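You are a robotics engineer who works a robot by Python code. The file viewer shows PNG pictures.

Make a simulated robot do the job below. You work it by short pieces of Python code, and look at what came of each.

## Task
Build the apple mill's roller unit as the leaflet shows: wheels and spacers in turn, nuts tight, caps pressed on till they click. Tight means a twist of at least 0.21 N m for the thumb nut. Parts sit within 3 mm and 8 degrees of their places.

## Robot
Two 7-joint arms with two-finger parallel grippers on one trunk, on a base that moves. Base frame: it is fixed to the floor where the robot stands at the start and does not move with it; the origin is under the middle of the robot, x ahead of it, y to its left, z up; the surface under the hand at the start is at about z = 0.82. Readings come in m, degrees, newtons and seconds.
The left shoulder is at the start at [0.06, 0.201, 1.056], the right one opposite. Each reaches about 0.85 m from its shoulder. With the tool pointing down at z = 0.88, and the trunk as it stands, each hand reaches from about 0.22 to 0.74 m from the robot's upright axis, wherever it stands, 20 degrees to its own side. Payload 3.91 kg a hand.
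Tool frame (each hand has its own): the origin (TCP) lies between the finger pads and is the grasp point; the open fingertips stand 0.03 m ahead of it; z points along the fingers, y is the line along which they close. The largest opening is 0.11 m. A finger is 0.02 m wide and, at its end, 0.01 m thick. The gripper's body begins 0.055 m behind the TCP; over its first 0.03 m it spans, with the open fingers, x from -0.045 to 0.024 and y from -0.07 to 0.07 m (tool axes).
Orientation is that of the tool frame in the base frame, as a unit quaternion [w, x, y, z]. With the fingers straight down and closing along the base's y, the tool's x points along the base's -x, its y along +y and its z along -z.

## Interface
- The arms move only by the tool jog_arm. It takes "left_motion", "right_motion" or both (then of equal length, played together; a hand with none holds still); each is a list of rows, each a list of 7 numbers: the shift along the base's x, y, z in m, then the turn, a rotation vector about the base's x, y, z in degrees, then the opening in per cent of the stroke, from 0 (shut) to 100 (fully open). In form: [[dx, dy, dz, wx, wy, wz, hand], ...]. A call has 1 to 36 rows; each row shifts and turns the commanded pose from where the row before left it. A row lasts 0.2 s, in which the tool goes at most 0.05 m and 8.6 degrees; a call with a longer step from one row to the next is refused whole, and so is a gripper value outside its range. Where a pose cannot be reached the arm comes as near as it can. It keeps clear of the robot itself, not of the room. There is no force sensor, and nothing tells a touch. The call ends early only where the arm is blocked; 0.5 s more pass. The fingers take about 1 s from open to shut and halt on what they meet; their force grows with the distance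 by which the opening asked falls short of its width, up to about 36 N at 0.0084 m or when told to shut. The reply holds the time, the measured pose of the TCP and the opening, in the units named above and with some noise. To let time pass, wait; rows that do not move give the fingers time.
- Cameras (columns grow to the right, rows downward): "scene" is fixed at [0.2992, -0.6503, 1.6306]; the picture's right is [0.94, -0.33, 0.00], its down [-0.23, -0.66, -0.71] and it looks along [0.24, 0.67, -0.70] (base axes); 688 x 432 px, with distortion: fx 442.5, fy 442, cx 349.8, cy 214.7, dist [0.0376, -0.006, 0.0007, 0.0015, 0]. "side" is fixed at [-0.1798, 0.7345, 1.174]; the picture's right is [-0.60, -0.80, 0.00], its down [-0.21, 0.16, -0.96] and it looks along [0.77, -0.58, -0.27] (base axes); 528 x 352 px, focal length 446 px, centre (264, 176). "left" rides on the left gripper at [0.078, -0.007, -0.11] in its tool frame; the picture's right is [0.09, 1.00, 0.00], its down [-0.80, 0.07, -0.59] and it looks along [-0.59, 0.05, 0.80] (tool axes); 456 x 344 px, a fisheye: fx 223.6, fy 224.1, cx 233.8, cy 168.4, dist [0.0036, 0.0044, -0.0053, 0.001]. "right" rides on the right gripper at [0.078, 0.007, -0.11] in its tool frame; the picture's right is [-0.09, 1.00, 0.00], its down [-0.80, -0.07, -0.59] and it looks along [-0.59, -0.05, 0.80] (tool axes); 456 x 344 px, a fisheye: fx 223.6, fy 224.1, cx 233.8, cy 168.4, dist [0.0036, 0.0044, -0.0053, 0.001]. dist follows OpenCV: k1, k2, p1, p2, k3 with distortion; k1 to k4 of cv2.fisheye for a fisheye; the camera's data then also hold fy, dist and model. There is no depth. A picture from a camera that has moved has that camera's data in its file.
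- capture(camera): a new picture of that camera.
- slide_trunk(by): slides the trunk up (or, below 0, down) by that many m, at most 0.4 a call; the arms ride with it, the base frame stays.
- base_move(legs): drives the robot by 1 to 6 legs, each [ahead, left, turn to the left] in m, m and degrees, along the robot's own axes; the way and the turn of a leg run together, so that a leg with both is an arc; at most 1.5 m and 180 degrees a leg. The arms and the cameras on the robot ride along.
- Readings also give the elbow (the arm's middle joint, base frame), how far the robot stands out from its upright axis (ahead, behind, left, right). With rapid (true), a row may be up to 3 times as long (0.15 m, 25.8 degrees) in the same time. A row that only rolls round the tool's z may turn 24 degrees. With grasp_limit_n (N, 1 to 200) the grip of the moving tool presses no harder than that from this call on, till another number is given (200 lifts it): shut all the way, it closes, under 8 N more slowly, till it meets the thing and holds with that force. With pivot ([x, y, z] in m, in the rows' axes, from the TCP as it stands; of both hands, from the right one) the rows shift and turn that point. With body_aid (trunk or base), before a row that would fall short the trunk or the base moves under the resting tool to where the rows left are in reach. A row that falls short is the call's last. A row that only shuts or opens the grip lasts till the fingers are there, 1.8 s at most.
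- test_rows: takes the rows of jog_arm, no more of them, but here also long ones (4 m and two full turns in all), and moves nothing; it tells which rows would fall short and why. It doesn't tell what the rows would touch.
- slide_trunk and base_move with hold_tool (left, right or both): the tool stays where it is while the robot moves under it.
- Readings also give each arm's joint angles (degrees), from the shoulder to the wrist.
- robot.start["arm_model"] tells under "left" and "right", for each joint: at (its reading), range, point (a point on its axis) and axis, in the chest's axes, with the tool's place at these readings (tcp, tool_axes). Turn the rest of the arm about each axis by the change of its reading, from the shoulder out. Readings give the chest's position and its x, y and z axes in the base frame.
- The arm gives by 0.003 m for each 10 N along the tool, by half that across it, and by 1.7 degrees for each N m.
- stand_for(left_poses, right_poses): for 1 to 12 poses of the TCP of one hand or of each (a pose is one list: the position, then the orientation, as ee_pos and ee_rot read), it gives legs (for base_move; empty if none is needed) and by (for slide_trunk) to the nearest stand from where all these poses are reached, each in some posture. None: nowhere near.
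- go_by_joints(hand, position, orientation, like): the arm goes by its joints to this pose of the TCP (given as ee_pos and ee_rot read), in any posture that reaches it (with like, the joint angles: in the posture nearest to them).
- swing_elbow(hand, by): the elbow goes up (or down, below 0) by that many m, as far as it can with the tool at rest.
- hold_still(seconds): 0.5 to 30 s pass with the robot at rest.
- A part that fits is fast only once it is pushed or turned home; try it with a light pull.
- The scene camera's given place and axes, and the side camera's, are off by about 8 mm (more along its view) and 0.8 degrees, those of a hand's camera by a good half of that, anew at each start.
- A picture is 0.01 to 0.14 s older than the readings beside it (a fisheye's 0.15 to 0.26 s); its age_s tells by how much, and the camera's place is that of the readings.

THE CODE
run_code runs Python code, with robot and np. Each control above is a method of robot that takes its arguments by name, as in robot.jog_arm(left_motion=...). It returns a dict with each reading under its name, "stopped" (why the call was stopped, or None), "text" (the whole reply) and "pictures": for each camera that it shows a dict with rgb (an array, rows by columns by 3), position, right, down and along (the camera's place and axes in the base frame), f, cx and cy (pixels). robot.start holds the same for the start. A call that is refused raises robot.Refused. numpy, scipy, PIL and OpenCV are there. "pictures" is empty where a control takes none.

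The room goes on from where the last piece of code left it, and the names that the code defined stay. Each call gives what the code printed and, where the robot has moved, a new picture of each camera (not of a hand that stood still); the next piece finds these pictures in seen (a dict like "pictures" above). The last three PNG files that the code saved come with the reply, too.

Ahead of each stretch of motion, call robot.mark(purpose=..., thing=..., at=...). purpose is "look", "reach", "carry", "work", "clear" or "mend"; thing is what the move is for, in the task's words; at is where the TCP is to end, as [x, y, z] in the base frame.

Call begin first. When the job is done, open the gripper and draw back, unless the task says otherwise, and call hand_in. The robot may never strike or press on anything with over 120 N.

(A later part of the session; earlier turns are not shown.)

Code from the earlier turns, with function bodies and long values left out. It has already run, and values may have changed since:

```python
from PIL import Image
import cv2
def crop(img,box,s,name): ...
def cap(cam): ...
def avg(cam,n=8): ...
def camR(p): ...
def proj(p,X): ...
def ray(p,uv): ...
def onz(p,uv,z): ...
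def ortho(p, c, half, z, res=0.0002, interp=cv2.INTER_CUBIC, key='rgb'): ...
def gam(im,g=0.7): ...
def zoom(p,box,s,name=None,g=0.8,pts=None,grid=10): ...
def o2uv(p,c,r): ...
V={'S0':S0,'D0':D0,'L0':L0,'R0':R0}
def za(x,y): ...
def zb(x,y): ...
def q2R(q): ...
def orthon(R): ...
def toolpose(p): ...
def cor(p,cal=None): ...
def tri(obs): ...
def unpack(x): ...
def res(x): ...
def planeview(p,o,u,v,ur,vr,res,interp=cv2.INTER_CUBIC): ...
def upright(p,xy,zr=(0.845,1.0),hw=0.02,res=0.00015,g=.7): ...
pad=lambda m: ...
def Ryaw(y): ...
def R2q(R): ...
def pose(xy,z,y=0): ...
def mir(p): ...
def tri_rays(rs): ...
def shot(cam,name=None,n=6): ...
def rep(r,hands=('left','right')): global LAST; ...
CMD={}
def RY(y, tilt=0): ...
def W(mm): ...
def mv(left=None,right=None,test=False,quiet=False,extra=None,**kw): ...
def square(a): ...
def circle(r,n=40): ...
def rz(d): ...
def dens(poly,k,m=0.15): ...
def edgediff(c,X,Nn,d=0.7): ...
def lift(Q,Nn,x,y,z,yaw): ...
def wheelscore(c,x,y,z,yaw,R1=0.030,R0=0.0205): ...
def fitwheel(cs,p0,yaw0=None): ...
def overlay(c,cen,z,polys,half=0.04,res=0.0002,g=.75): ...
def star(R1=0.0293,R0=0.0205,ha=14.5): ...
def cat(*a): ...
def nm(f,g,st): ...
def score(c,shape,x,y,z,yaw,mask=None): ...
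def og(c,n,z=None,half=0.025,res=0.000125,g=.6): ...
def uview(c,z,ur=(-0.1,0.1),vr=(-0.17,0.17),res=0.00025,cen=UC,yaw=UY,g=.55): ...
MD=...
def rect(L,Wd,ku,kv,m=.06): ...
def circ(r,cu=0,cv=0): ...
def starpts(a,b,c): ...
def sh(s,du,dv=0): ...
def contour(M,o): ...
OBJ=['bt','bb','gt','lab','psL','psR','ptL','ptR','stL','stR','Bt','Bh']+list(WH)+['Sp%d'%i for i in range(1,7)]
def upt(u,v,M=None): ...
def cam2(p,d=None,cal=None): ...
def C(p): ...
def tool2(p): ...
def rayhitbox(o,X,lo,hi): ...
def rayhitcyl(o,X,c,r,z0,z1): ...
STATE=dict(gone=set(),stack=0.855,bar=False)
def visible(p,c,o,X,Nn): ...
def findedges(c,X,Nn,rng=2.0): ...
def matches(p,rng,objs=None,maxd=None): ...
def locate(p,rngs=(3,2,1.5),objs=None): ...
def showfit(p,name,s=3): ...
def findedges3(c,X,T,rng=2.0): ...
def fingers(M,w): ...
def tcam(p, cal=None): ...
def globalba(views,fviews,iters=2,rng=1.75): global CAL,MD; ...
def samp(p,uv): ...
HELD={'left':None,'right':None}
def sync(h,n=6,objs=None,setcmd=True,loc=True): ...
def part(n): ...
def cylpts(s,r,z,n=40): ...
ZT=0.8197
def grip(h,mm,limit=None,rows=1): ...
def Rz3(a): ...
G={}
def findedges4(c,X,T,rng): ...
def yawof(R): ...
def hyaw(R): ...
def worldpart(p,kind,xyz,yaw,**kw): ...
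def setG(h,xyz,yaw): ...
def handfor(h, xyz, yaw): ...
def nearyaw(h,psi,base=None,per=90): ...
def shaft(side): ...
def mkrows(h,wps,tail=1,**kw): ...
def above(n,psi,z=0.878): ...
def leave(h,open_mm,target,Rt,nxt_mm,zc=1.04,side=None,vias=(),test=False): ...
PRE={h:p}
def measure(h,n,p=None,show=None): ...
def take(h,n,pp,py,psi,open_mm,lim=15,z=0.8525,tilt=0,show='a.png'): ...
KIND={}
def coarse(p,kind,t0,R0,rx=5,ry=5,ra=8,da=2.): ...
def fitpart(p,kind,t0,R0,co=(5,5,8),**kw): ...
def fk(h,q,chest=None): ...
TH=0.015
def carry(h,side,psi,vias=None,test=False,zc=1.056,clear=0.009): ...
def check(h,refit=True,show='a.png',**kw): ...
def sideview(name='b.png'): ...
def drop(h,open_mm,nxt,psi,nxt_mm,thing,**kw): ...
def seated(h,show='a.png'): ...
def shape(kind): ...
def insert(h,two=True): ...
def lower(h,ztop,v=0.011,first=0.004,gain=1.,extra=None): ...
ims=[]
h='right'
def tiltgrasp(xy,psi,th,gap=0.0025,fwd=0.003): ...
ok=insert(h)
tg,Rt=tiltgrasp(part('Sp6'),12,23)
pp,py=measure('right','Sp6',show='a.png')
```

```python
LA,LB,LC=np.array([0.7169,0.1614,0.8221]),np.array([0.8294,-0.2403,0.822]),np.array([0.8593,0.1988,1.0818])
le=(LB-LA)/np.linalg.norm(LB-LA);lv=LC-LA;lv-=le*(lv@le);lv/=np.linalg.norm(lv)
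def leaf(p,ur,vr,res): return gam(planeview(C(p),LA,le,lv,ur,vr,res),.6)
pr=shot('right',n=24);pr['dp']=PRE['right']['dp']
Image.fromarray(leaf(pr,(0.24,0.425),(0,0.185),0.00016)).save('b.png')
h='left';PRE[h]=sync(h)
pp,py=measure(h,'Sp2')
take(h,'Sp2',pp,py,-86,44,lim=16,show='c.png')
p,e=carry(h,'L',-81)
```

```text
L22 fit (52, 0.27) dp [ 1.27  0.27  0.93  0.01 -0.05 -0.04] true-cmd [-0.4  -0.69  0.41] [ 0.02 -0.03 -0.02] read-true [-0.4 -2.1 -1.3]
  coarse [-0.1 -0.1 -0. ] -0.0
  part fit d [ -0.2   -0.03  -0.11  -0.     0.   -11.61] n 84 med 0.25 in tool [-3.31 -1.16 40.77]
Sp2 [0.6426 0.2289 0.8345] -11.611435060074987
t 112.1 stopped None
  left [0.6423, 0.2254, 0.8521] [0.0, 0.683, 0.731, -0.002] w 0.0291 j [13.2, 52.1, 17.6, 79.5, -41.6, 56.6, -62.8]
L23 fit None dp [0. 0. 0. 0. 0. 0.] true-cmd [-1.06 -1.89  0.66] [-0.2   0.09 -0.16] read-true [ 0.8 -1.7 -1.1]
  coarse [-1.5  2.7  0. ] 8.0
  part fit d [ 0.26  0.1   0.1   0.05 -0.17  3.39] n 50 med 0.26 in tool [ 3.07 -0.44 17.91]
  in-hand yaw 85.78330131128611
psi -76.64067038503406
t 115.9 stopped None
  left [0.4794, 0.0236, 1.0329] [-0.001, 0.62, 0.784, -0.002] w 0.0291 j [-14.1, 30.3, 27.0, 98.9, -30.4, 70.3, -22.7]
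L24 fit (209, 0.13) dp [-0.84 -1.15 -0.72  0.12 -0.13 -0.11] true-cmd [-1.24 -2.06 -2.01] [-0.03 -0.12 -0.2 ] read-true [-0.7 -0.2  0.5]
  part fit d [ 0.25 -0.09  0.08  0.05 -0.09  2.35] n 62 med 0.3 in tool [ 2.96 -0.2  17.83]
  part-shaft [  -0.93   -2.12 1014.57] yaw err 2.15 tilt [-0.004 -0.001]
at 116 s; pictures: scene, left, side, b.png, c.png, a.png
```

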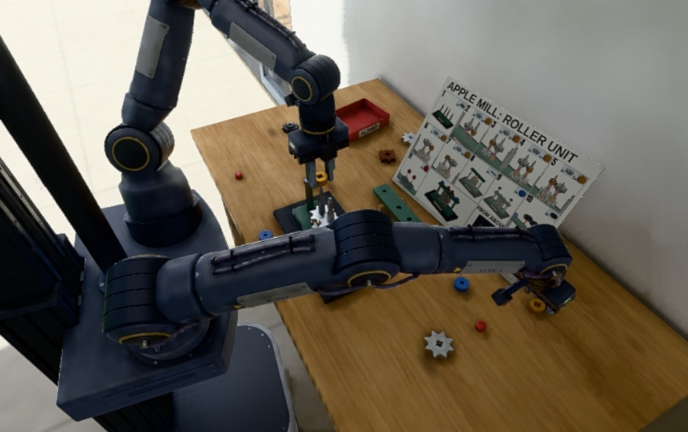

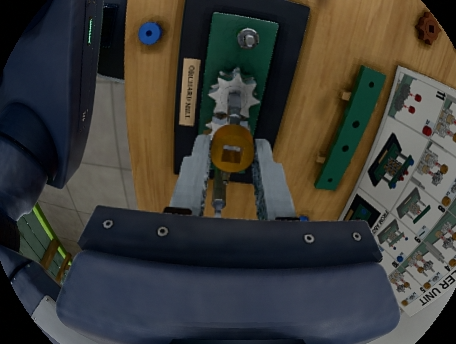

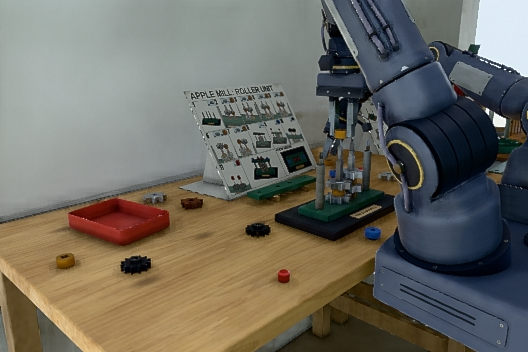

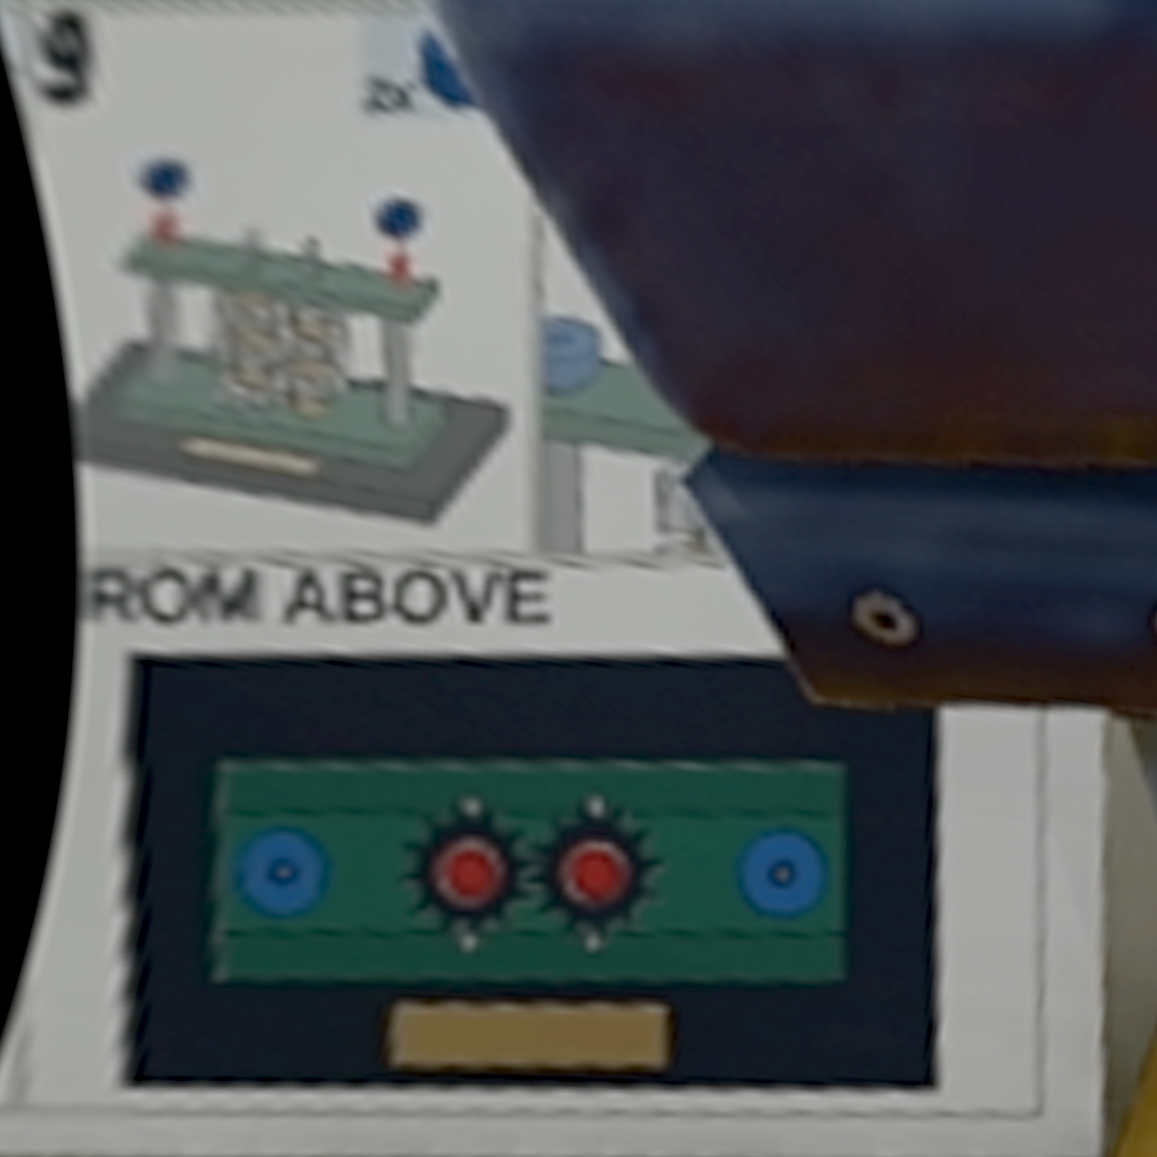

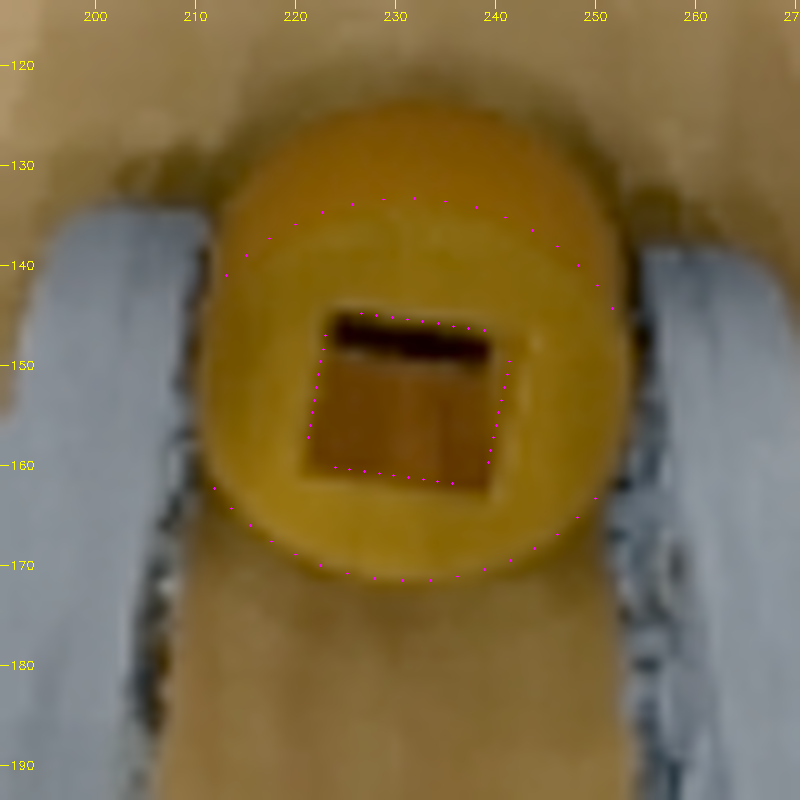

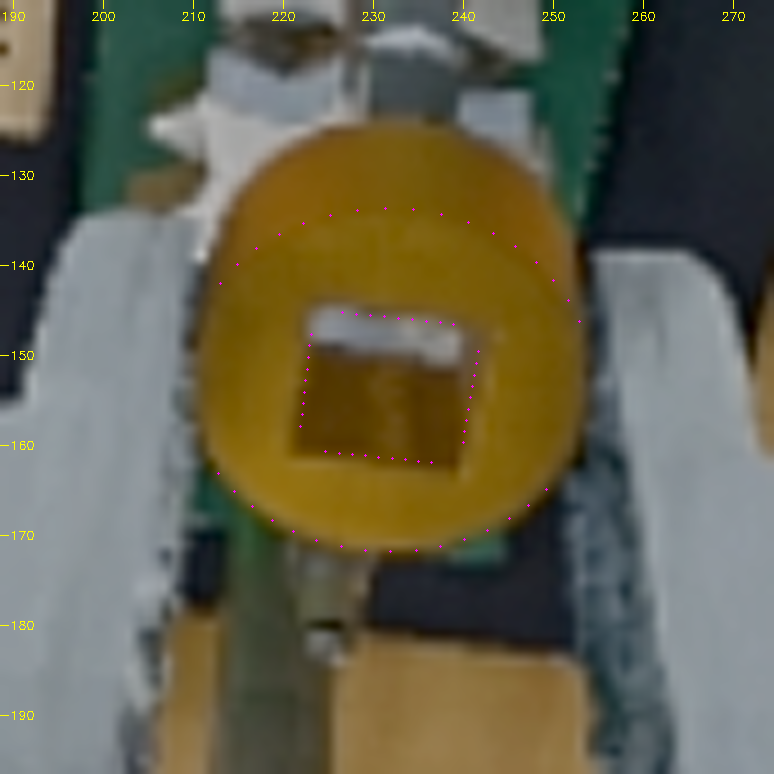

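```python
def partview(p,g,half=0.018,res=0.00005,polys=(),lo=None):
    C(p);c=tcam(p); us=np.arange(-half,half,res);U,W_=np.meshgrid(us,us,indexing='ij')
    X=g[0]-U[...,None]*g[1][:,0]-W_[...,None]*g[1][:,1]; uv=proj(c,X).astype(np.float32)
    im=cv2.remap(p['f32'],uv[...,0],uv[...,1],cv2.INTER_CUBIC); n=len(us); core=im[n//5:-n//5,n//5:-n//5]
    a,b=np.percentile(core,[3,99],axis=(0,1)); im=np.clip((im-a)/(b-a+1e-6)*220+15,0,255).astype(np.uint8).copy()
    for P_ in polys:
        for a,b in zip(P_,np.roll(P_,-1,0)):
            for f in np.linspace(0,1,max(1,int(np.linalg.norm(b-a)/res/12)),endpoint=False):
                q=a+f*(b-a); cv2.circle(im,(int(round((half-q[1])/res)),int(round((half-q[0])/res))),1,(255,0,255),-1)
    return im
p2=shot('left',n=20);p2['dp']=p['dp'];p2['w']=p['w']
Image.fromarray(np.hstack([partview(q,G[h],polys=[square(0.0122),circle(0.015)]) for q in (V['L23'],p2)])).save('a.png')
```

```text
at 116 s; pictures: a.png
```

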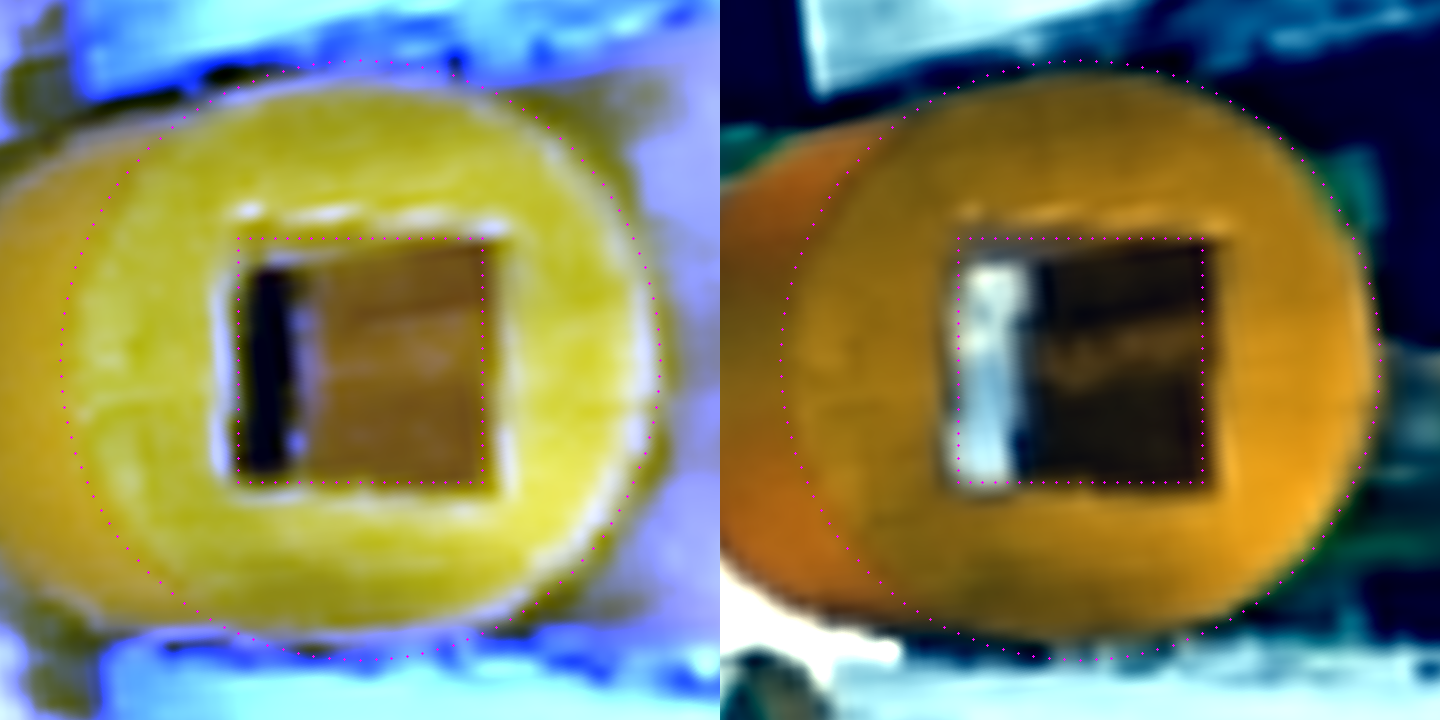

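```python
G[h]=(G[h][0]+G[h][1]@[0,-0.0002,0],G[h][1]@Rz3(-2.0))
ok=insert(h);print(ok)
MD['W4a']=18.
for k in('L21','L5','L6'):
    pp,py=measure('left','W4',V[k])
```

```text
t 117.4 stopped None
  left [0.481, 0.0251, 1.0003] [-0.001, 0.62, 0.784, -0.002] w 0.0291 j [-13.4, 32.6, 25.5, 101.7, -32.5, 65.3, -21.7]
L25 fit (200, 0.13) dp [-0.67  0.77  0.64  0.03 -0.16 -0.22] true-cmd [0.97 1.75 1.56] [ 0.1  -0.11  0.12] read-true [-0.8 -2.1 -2.1]
  part-shaft [  0.74   1.08 984.56] yaw err 0.12 tilt [-0.002 -0.002]
t 119.2 stopped None
  left [0.4799, 0.0251, 0.9443] [-0.002, 0.62, 0.784, -0.002] w 0.0291 j [-13.4, 37.8, 22.3, 105.9, -36.9, 56.4, -18.4]
L26 fit (155, 0.13) dp [ 1.72 -0.5   0.96  0.09 -0.09 -0.2 ] true-cmd [-0.61 -0.32  2.32] [ 0.13 -0.02  0.11] read-true [-0.8 -1.  -1.8]
  part fit d [ 0.09  0.23  0.67 -0.03 -0.01 -0.  ] n 29 med 0.22 in tool [ 2.99 -0.11 17.16]
  on shaft [ -0.34   0.29 928.99] slip 0.71
True
  coarse [1.3 2.  0. ] 2.0
  part fit d [ 0.4  -0.29 -0.03  0.    0.   -1.34] n 89 med 0.12 in tool [ 58.96 201.56  40.2 ]
W4 [0.8392 0.3101 0.8346] 18.659325194721443
  coarse [2.  1.3 0. ] 0.0
  part fit d [0.94 0.52 0.01 0.   0.   0.82] n 98 med 0.11 in tool [ 27.16 454.79 205.18]
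W4 [0.8403 0.3105 0.8346] 18.82432571552604
  coarse [ 2.   0.6 -0. ] -2.0
  part fit d [ 1.22  1.45  0.04 -0.   -0.    2.06] n 69 med 0.13 in tool [ 36.08 457.27 185.65]
W4 [0.8406 0.3108 0.8346] 18.056519501166715
at 119 s; pictures: scene, left, side, a.png
```

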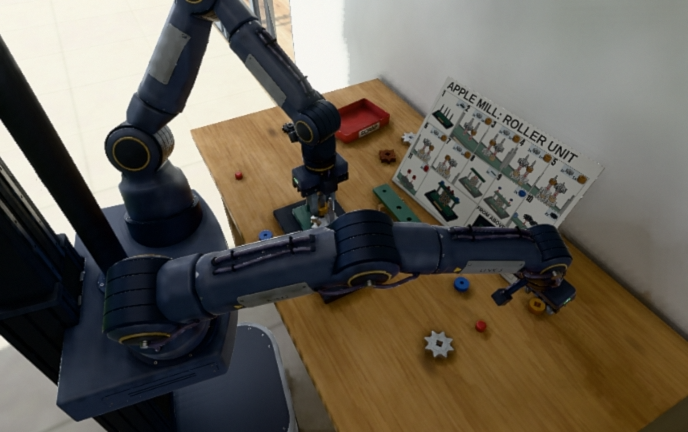

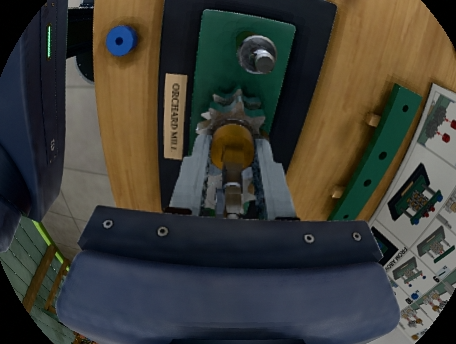

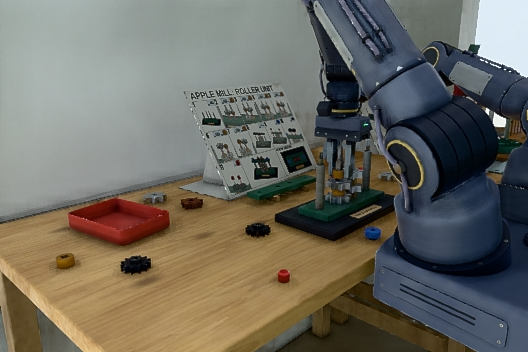

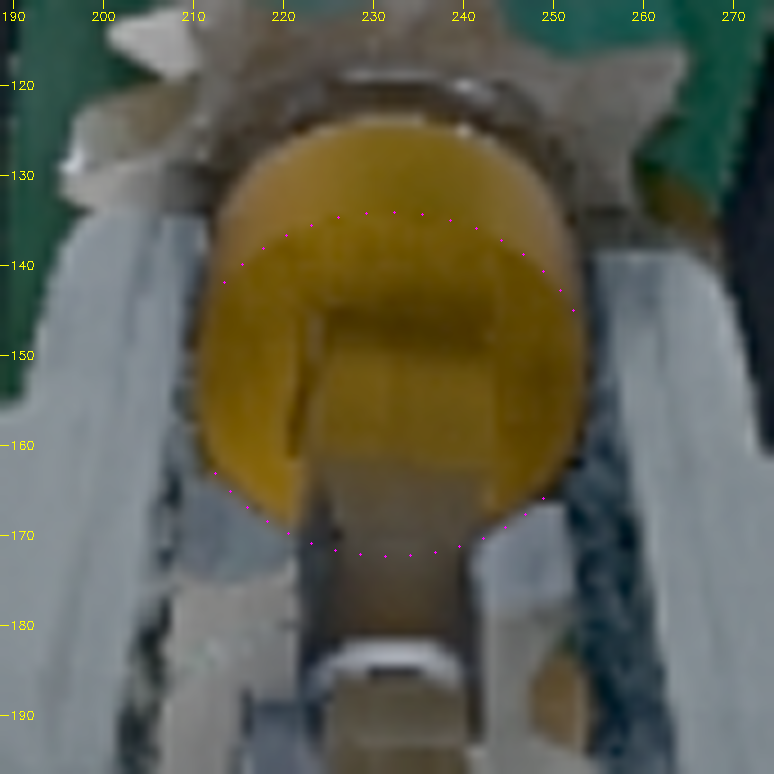

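```python
MD['W4x'],MD['W4y'],MD['W4a']=839.5,310.3,18.5;OBJ.append('W4')
tg,Rt=tiltgrasp(part('W4'),18.5,21)
vias=[(np.r_[0.60,0.19,1.04],RY(-35,8),W(76)),(np.r_[0.76,0.30,0.965],RY(10,19),W(76))]
t=leave(h,42,tg,Rt,76,vias=vias,test=True)
if 'every row' in t['text']:
    drop(h,42,(tg+[0,0,0.026],Rt),None,76,'far wheel',vias=vias)
    pp,py=measure('left','W4',show='a.png')
```

```text
20 every row is in reach
t 120.3 stopped None
  left [0.4801, 0.0258, 0.945] [-0.002, 0.62, 0.784, -0.002] w 0.0421 j [-13.3, 37.8, 22.2, 105.9, -36.9, 56.5, -18.5]
t 125.1 stopped None
  left [0.8335, 0.307, 0.8763] [0.18, -0.157, 0.971, 0.028] w 0.0765 j [6.4, 70.8, -1.3, 31.8, -26.0, 55.4, 18.9]
L27 fit (52, 0.15) dp [ 0.66  0.07  0.53  0.02 -0.01 -0.03] true-cmd [ 1.72 -0.04 -1.64] [-0.04 -0.07 -0.32] read-true [-0.4 -0.8 -1.9]
  coarse [ 0.6 -0.1 -0. ] -0.0
  part fit d [-0.24  0.14  0.14  0.   -0.    0.04] n 100 med 0.12 in tool [ 9.53  0.71 42.84]
W4 [0.8398 0.3105 0.8347] 18.53511604329919
at 125 s; pictures: scene, left, side, b.png, a.png
```

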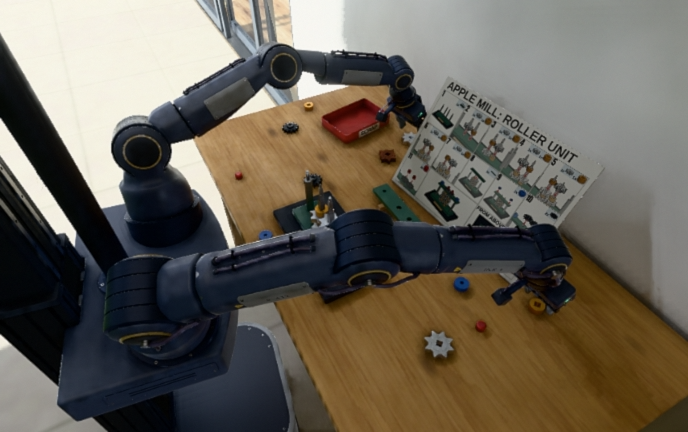

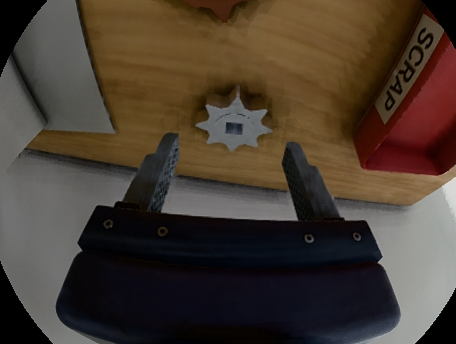

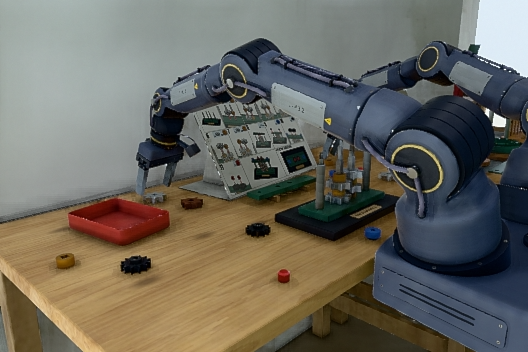

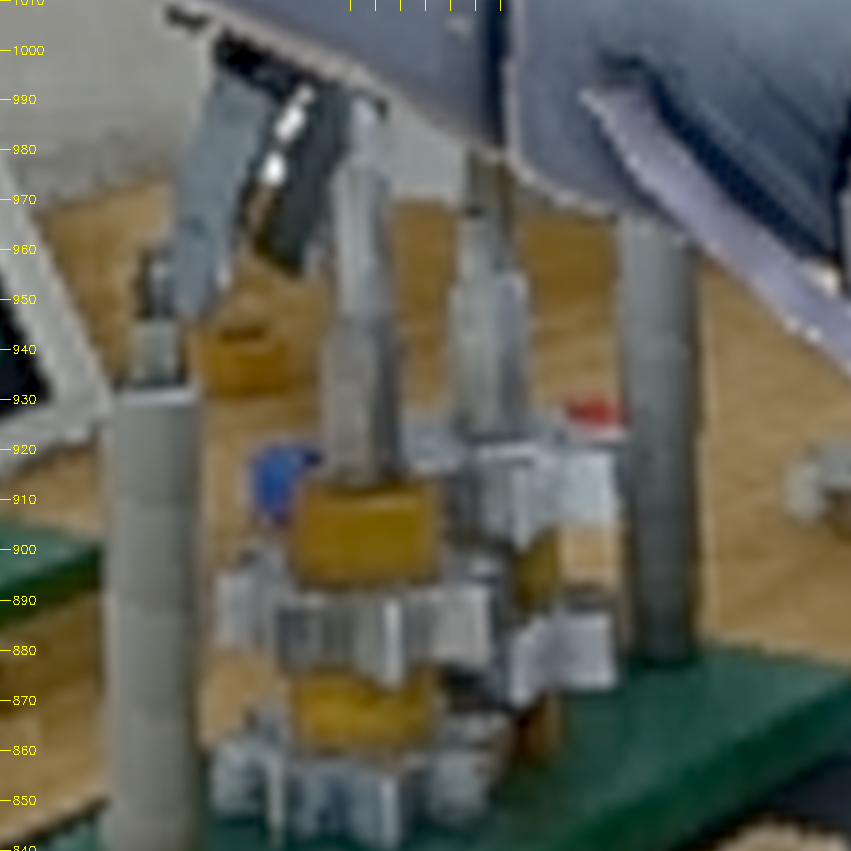

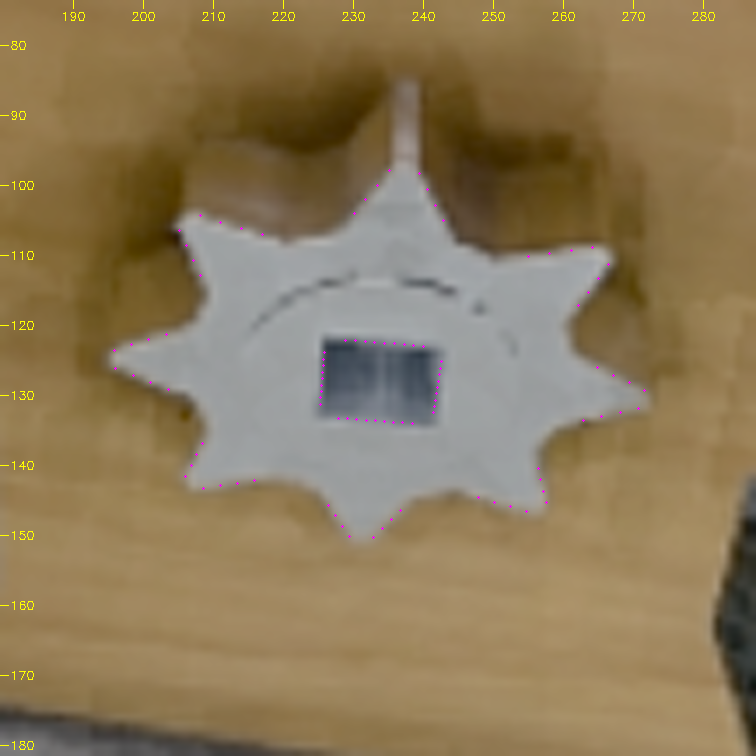

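```python
def take_t(h,n,pp,py,psi,th,open_mm,lim,show='a.png',gap=0.0025):
    kind='W' if n[0]=='W' else 'S'; tg,Rt=tiltgrasp(pp[:2],psi,th,gap)
    robot.mark(purpose='reach',thing='wheel' if kind=='W' else 'spacer',at=[float(a) for a in tg])
    mv(**{h:[(tg+[0,0,0.014],Rt,W(open_mm)),(tg,Rt,W(open_mm))]},v=0.018,smooth=0.008,quiet=True)
    grip(h,0,lim); STATE['gone'].add(n); r_=.036 if kind=='W' else .021; HELD[h]=((-r_,-r_,.004),(r_,r_,.046))
    setG(h,pp,py); G[h]=(G[h][0]*[1,0,1],G[h][1])
    p=sync(h,setcmd=False,loc=False); G[h]=fitpart(p,kind,*G[h],show=show,half=r_+.004,sig=(3,3,1.5,.5,.5,10)); KIND[h]=kind
    print('  in-hand yaw',(yawof(CMD[h][1]@G[h][1])-hyaw(CMD[h][1])),'top',CMD[h][0]+CMD[h][1]@G[h][0]); return p
h='right';PRE[h]=sync(h)
pp,py=measure(h,'Sp6')
p=take_t(h,'Sp6',pp,py,12,23,42,18)
Image.fromarray(partview(p,G[h],polys=[square(0.0122),circle(0.015)])).save('b.png')
vias=[(np.r_[0.76,-0.27,0.96],RY(22,23),None),(np.r_[0.60,-0.125,1.05],RY(52,23),None)]
carry(h,'R',66,vias=vias,test=True)
```

```text
R27 fit (36, 0.13) dp [-1.35 -0.14 -1.22  0.    0.03 -0.  ] true-cmd [-0.03 -0.38 -0.33] [-0.03 -0.01  0.02] read-true [0.1 0.6 0.3]
  coarse [-0.1 -0.1 -0. ] 2.0
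  part fit d [ 0.31 -0.06  0.03 -0.   -0.   -1.2 ] n 84 med 0.12 in tool [ 7.98 -0.78 42.14]
Sp6 [ 0.84   -0.304   0.8346] 44.60220204516649
t 127.4 stopped None
  right [0.8313, -0.3056, 0.8547] [0.197, -0.1, 0.975, 0.021] w 0.0291 j [9.5, 70.6, -4.6, 34.2, -7.1, 50.2, -22.4]
R28 fit None dp [0. 0. 0. 0. 0. 0.] true-cmd [1.08 1.37 2.75] [-0.07 -0.09 -0.27] read-true [-1.2 -1.1 -1.8]
  coarse [-0.1 -0.1 -0. ] 2.0
  part fit d [ 0.47 -0.19 -0.05  0.01 -0.04 -0.98] n 68 med 0.13 in tool [-0.98 -0.03 21.2 ]
  in-hand yaw 33.62310374017834 top [ 0.8404 -0.304   0.8346]
psi 65.51963640402047
16 every row is in reach
at 127 s; pictures: scene, right, side, a.png, b.png
```

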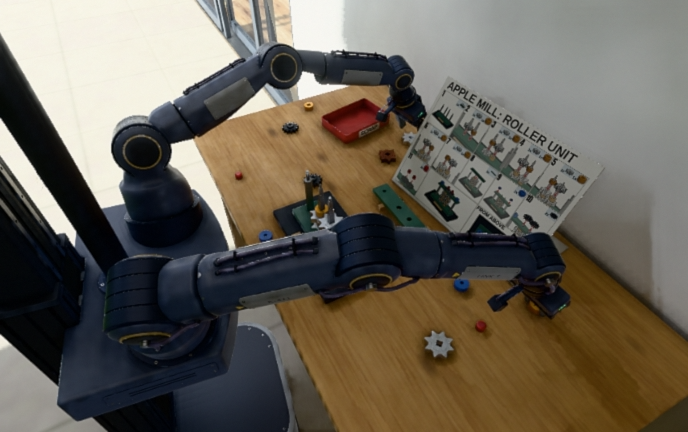

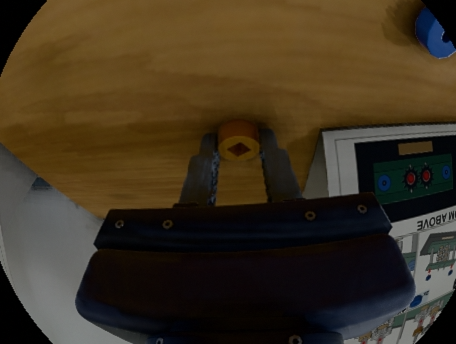

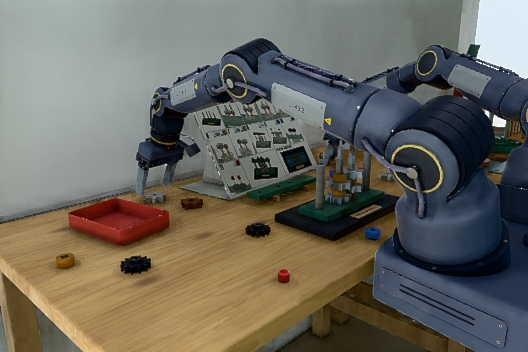

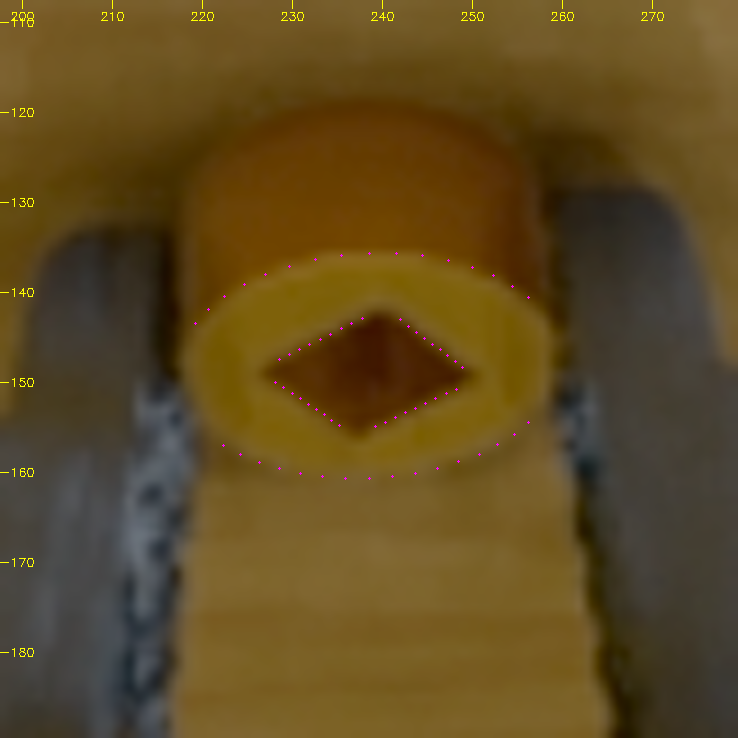

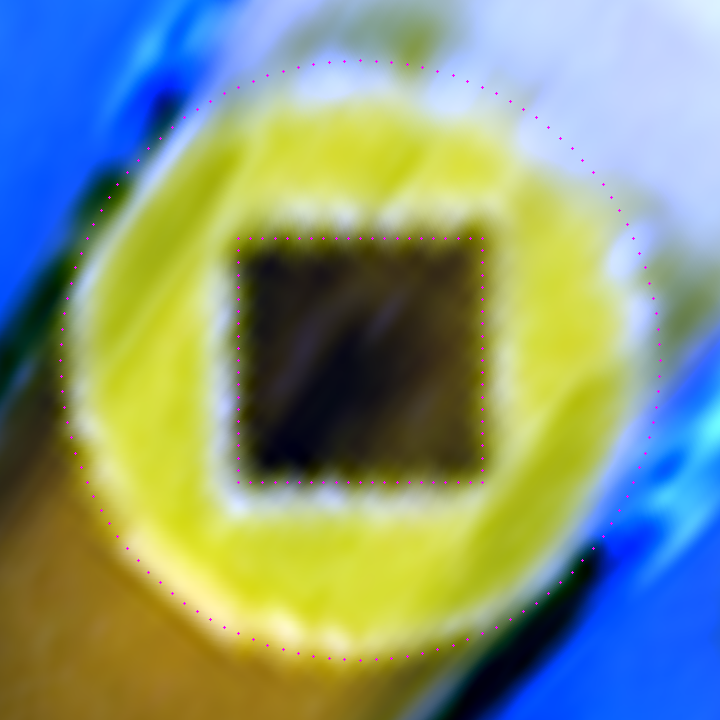

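```python
p,e=carry(h,'R',66,vias=vias);showfit(p,'b.png')
```

```text
psi 65.51963640402047
t 131.0 stopped None
  right [0.4815, -0.0247, 1.0362] [0.166, -0.527, 0.826, 0.106] w 0.0291 j [-15.6, 17.9, 13.9, 111.8, -11.9, 42.6, -30.0]
R29 fit (179, 0.13) dp [ 0.06 -1.2   0.39 -0.01  0.01 -0.09] true-cmd [-1.96 -0.05  1.04] [-0.14  0.17 -0.61] read-true [-0.2  0.5 -0.5]
  part fit d [-1.37  1.1  -0.36  0.12  0.33 -0.36] n 62 med 0.12 in tool [ 0.78  0.13 20.85]
  part-shaft [  -2.81   -1.66 1017.15] yaw err -0.96 tilt [0.004 0.008]
at 131 s; pictures: scene, right, side, a.png, b.png
```

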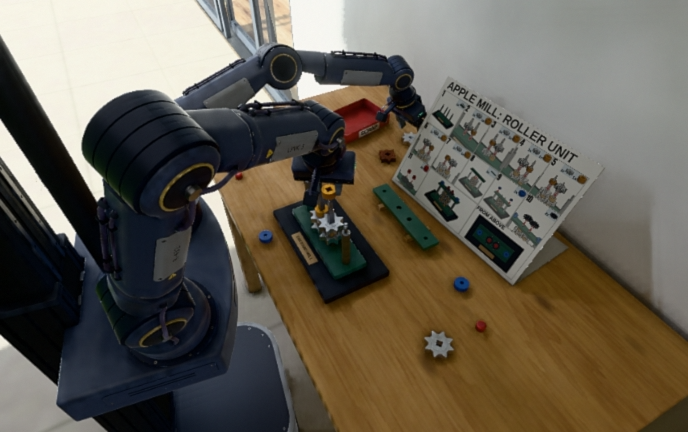

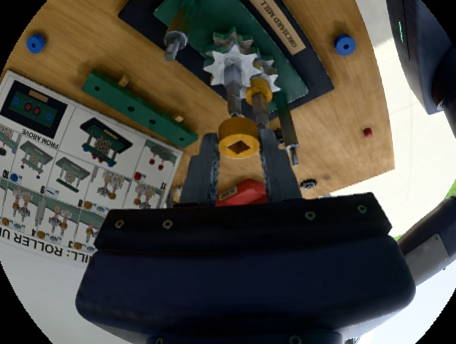

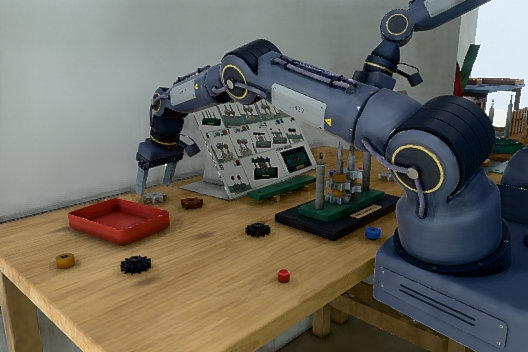

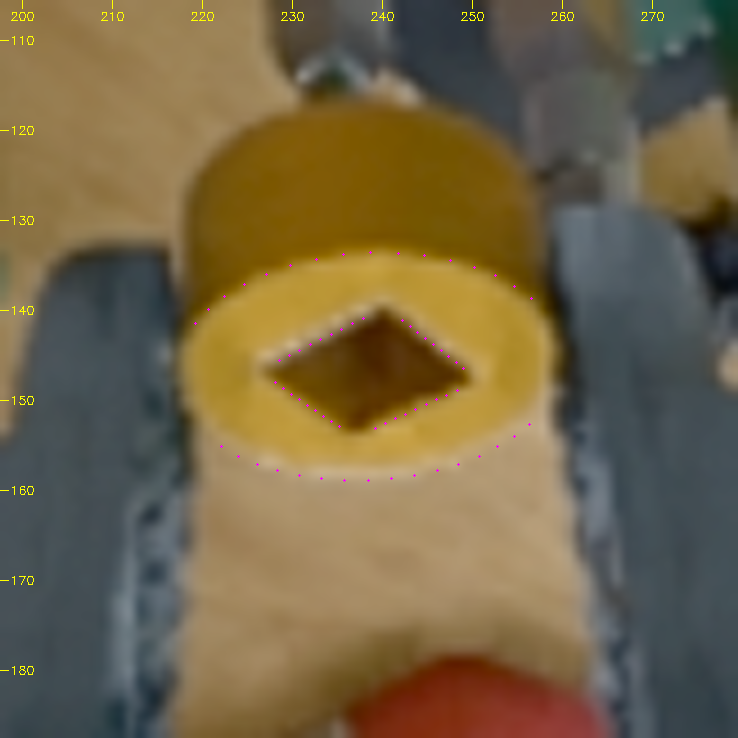

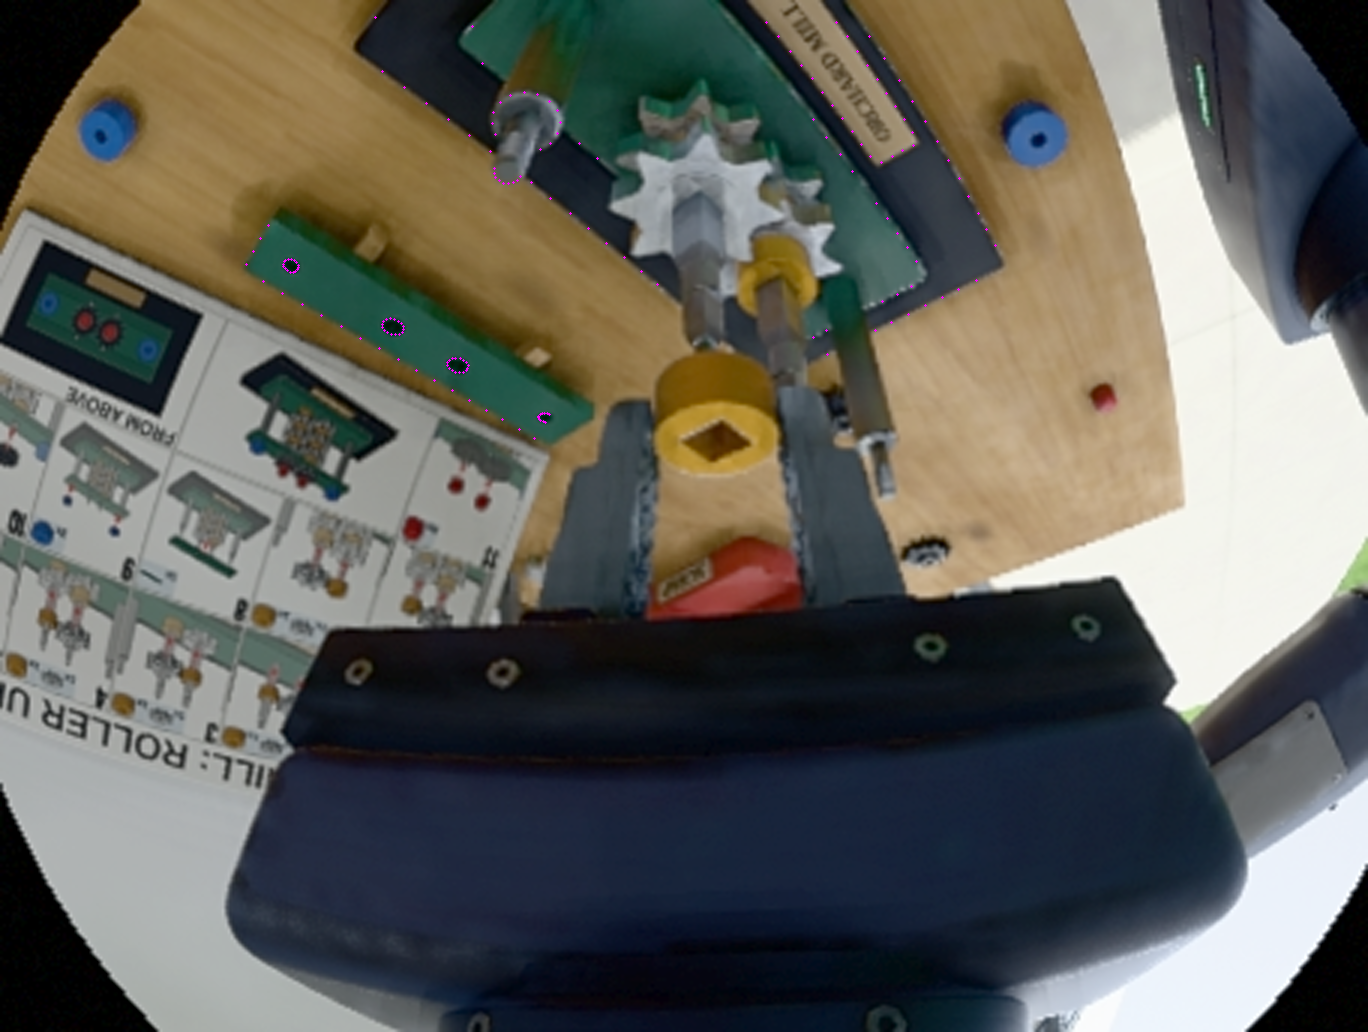

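```python
p=shot('right',n=20);p['dp']=V['R29']['dp'];p['w']=V['R29']['w']
t,R=tool2(p)
for q in(V['R28'],p):
    g=fitpart(q,'S',*G[h],co=None,rngs=(3,2,1.5,1.25),sig=(8,8,8,.3,.3,5));print((t+R@g[0]-np.r_[shaft('R'),0])*1e3)
a=zoom(V['R28'],(205,105,270,170),11,g=.55);b=zoom(p,(205,105,270,170),11,g=.7);Image.fromarray(np.hstack([a,b])).save('a.png')
S=shot('scene',n=16);c=C(S);top=t+R@G[h][0]
zoom(S,(310,170,350,215),18,'b.png',pts=proj(c,cylpts(top[:2],0.015,top[2])))
```

```text
part fit d [ 0.92 -0.78  0.76  0.   -0.03  0.14] n 68 med 0.14 in tool [-0.63 -0.02 20.63]
[  -2.1689   -0.6316 1017.8974]
  part fit d [ 1.21 -0.91 -1.15 -0.08  0.06 -0.48] n 62 med 0.09 in tool [-0.16  0.03 22.51]
[  -2.09     -0.3415 1015.9891]
at 131 s; pictures: a.png, b.png
```

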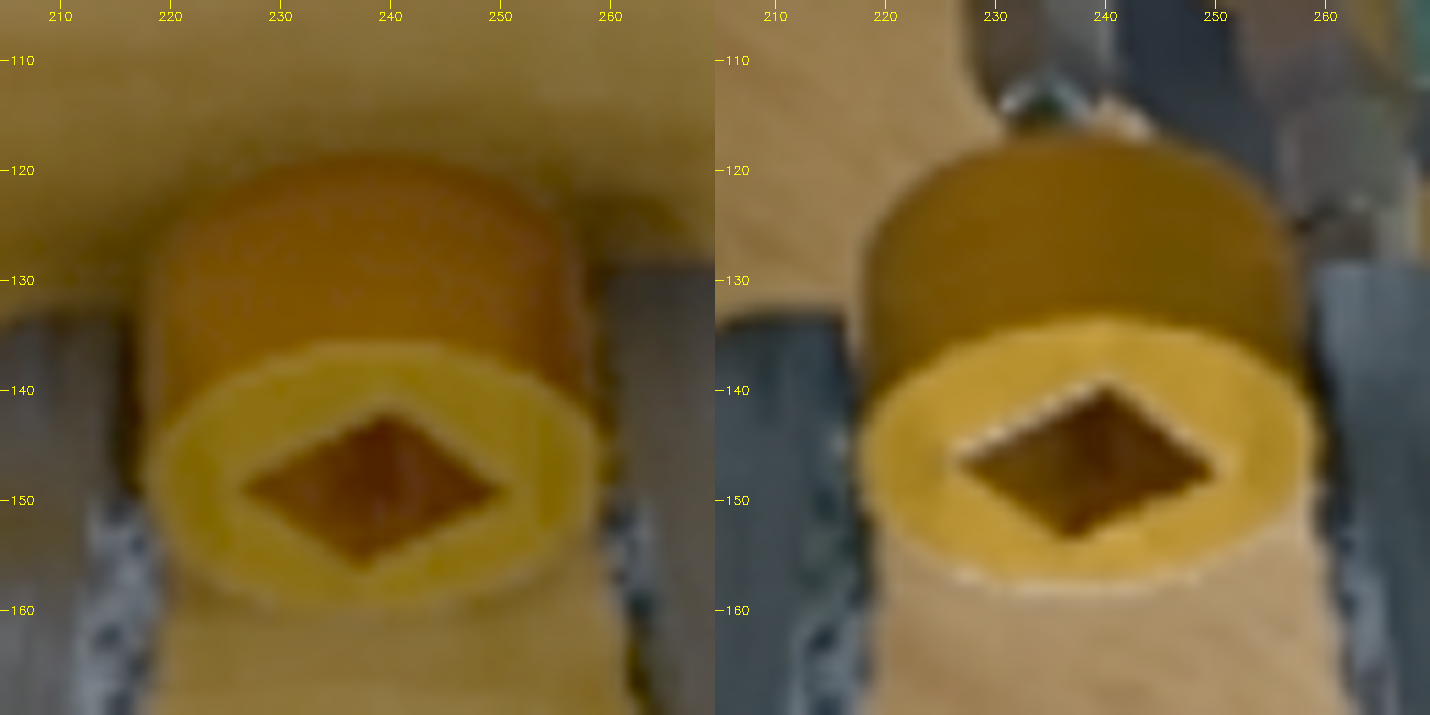

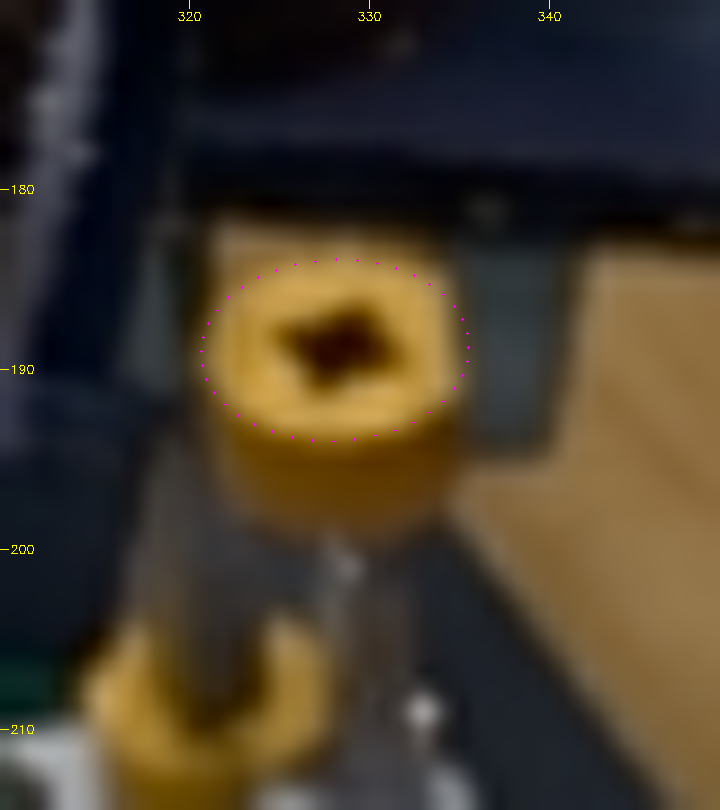

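```python
G[h]=g
lower(h,0.968+TH,gain=0.85,extra=dict(grasp_limit_n=22)); p,e=check(h,refit=False)
g=fitpart(p,'S',*G[h],co=None,rngs=(2,1.5,1.25),sig=(1,1,2,1,1,5),show='a.png',half=.025)
```

```text
t 132.3 stopped None
  right [0.4832, -0.0264, 1.0057] [0.17, -0.537, 0.818, 0.113] w 0.0289 j [-13.5, 20.9, 13.6, 114.3, -12.1, 36.9, -33.3]
R30 fit (169, 0.14) dp [-1.47 -1.81  0.65 -0.08 -0.    0.03] true-cmd [-0.11 -1.42  2.91] [ 0.13 -0.07  0.2 ] read-true [-0.3  0.2 -0.8]
  part-shaft [ -0.43  -1.41 985.94] yaw err 0.2 tilt [-0.001 -0.002]
  part fit d [ 0.14 -0.13 -0.22 -0.11  0.38  0.21] n 59 med 0.12 in tool [-0.25 -0.01 22.78]
at 132 s; pictures: scene, right, side, a.png
```

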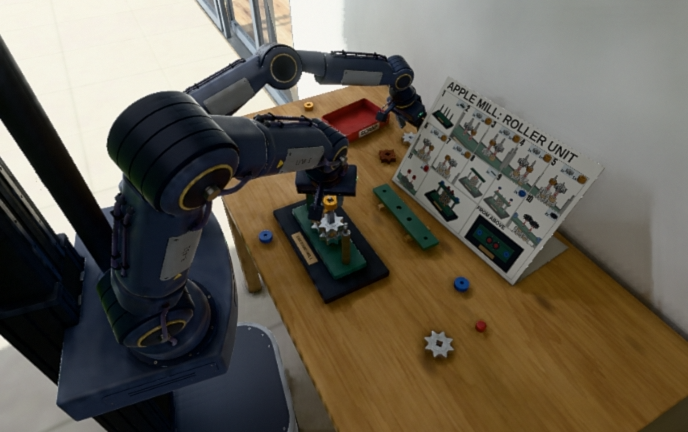

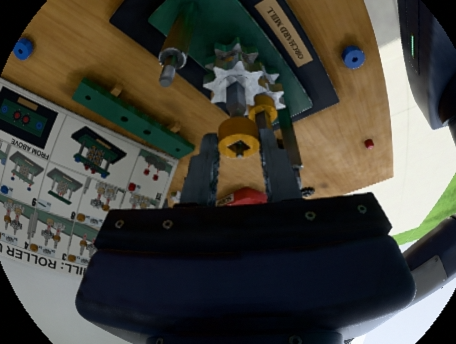

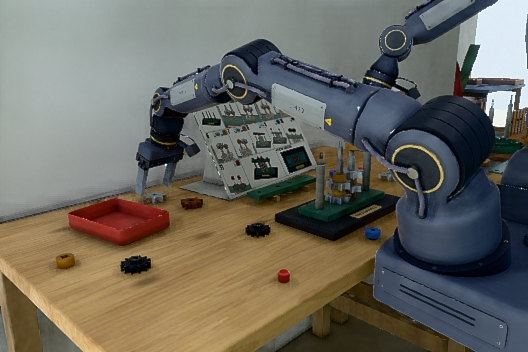

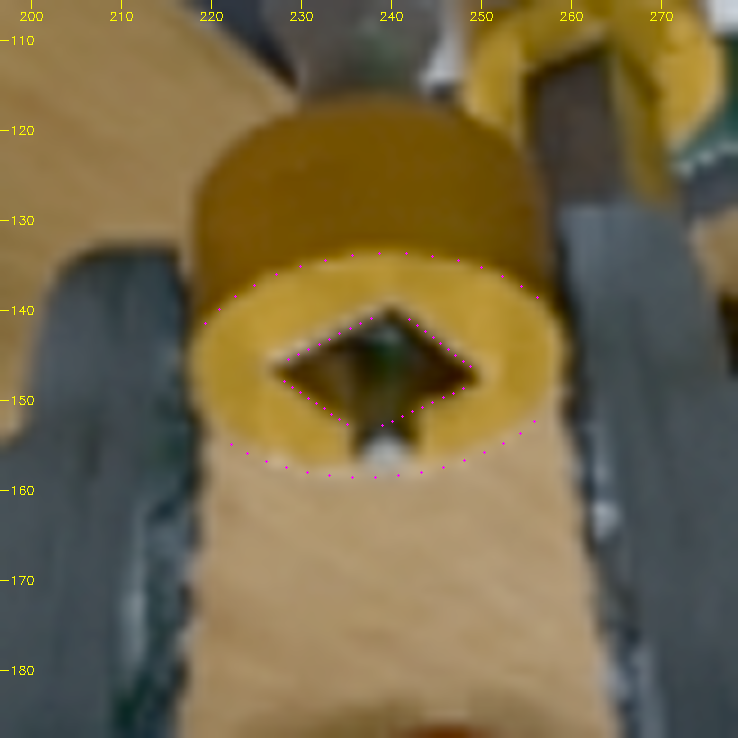

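```python
lower(h,0.931,v=0.010,first=0.002,gain=0.7)
if seated(h):
    STATE['stack']=0.93; drop(h,42,'W6',MD['W6a']-22.5,74,'next wheel')
```

```text
t 134.2 stopped None
  right [0.4828, -0.0254, 0.956] [0.173, -0.536, 0.818, 0.114] w 0.0289 j [-12.7, 26.9, 11.2, 117.8, -14.9, 27.1, -33.1]
R31 fit (148, 0.15) dp [ 0.26 -0.44  0.39 -0.11  0.03  0.08] true-cmd [-0.38 -0.71  4.89] [ 0.38 -0.4   0.16] read-true [-0.7  0.9 -0.5]
  part fit d [ 1.85 -1.43 -1.6   0.36  0.37  0.08] n 27 med 0.28 in tool [-1.67 -0.18 24.9 ]
  on shaft [  0.74   1.07 934.39] slip 2.83
at 134 s; pictures: scene, right, side, a.png
```

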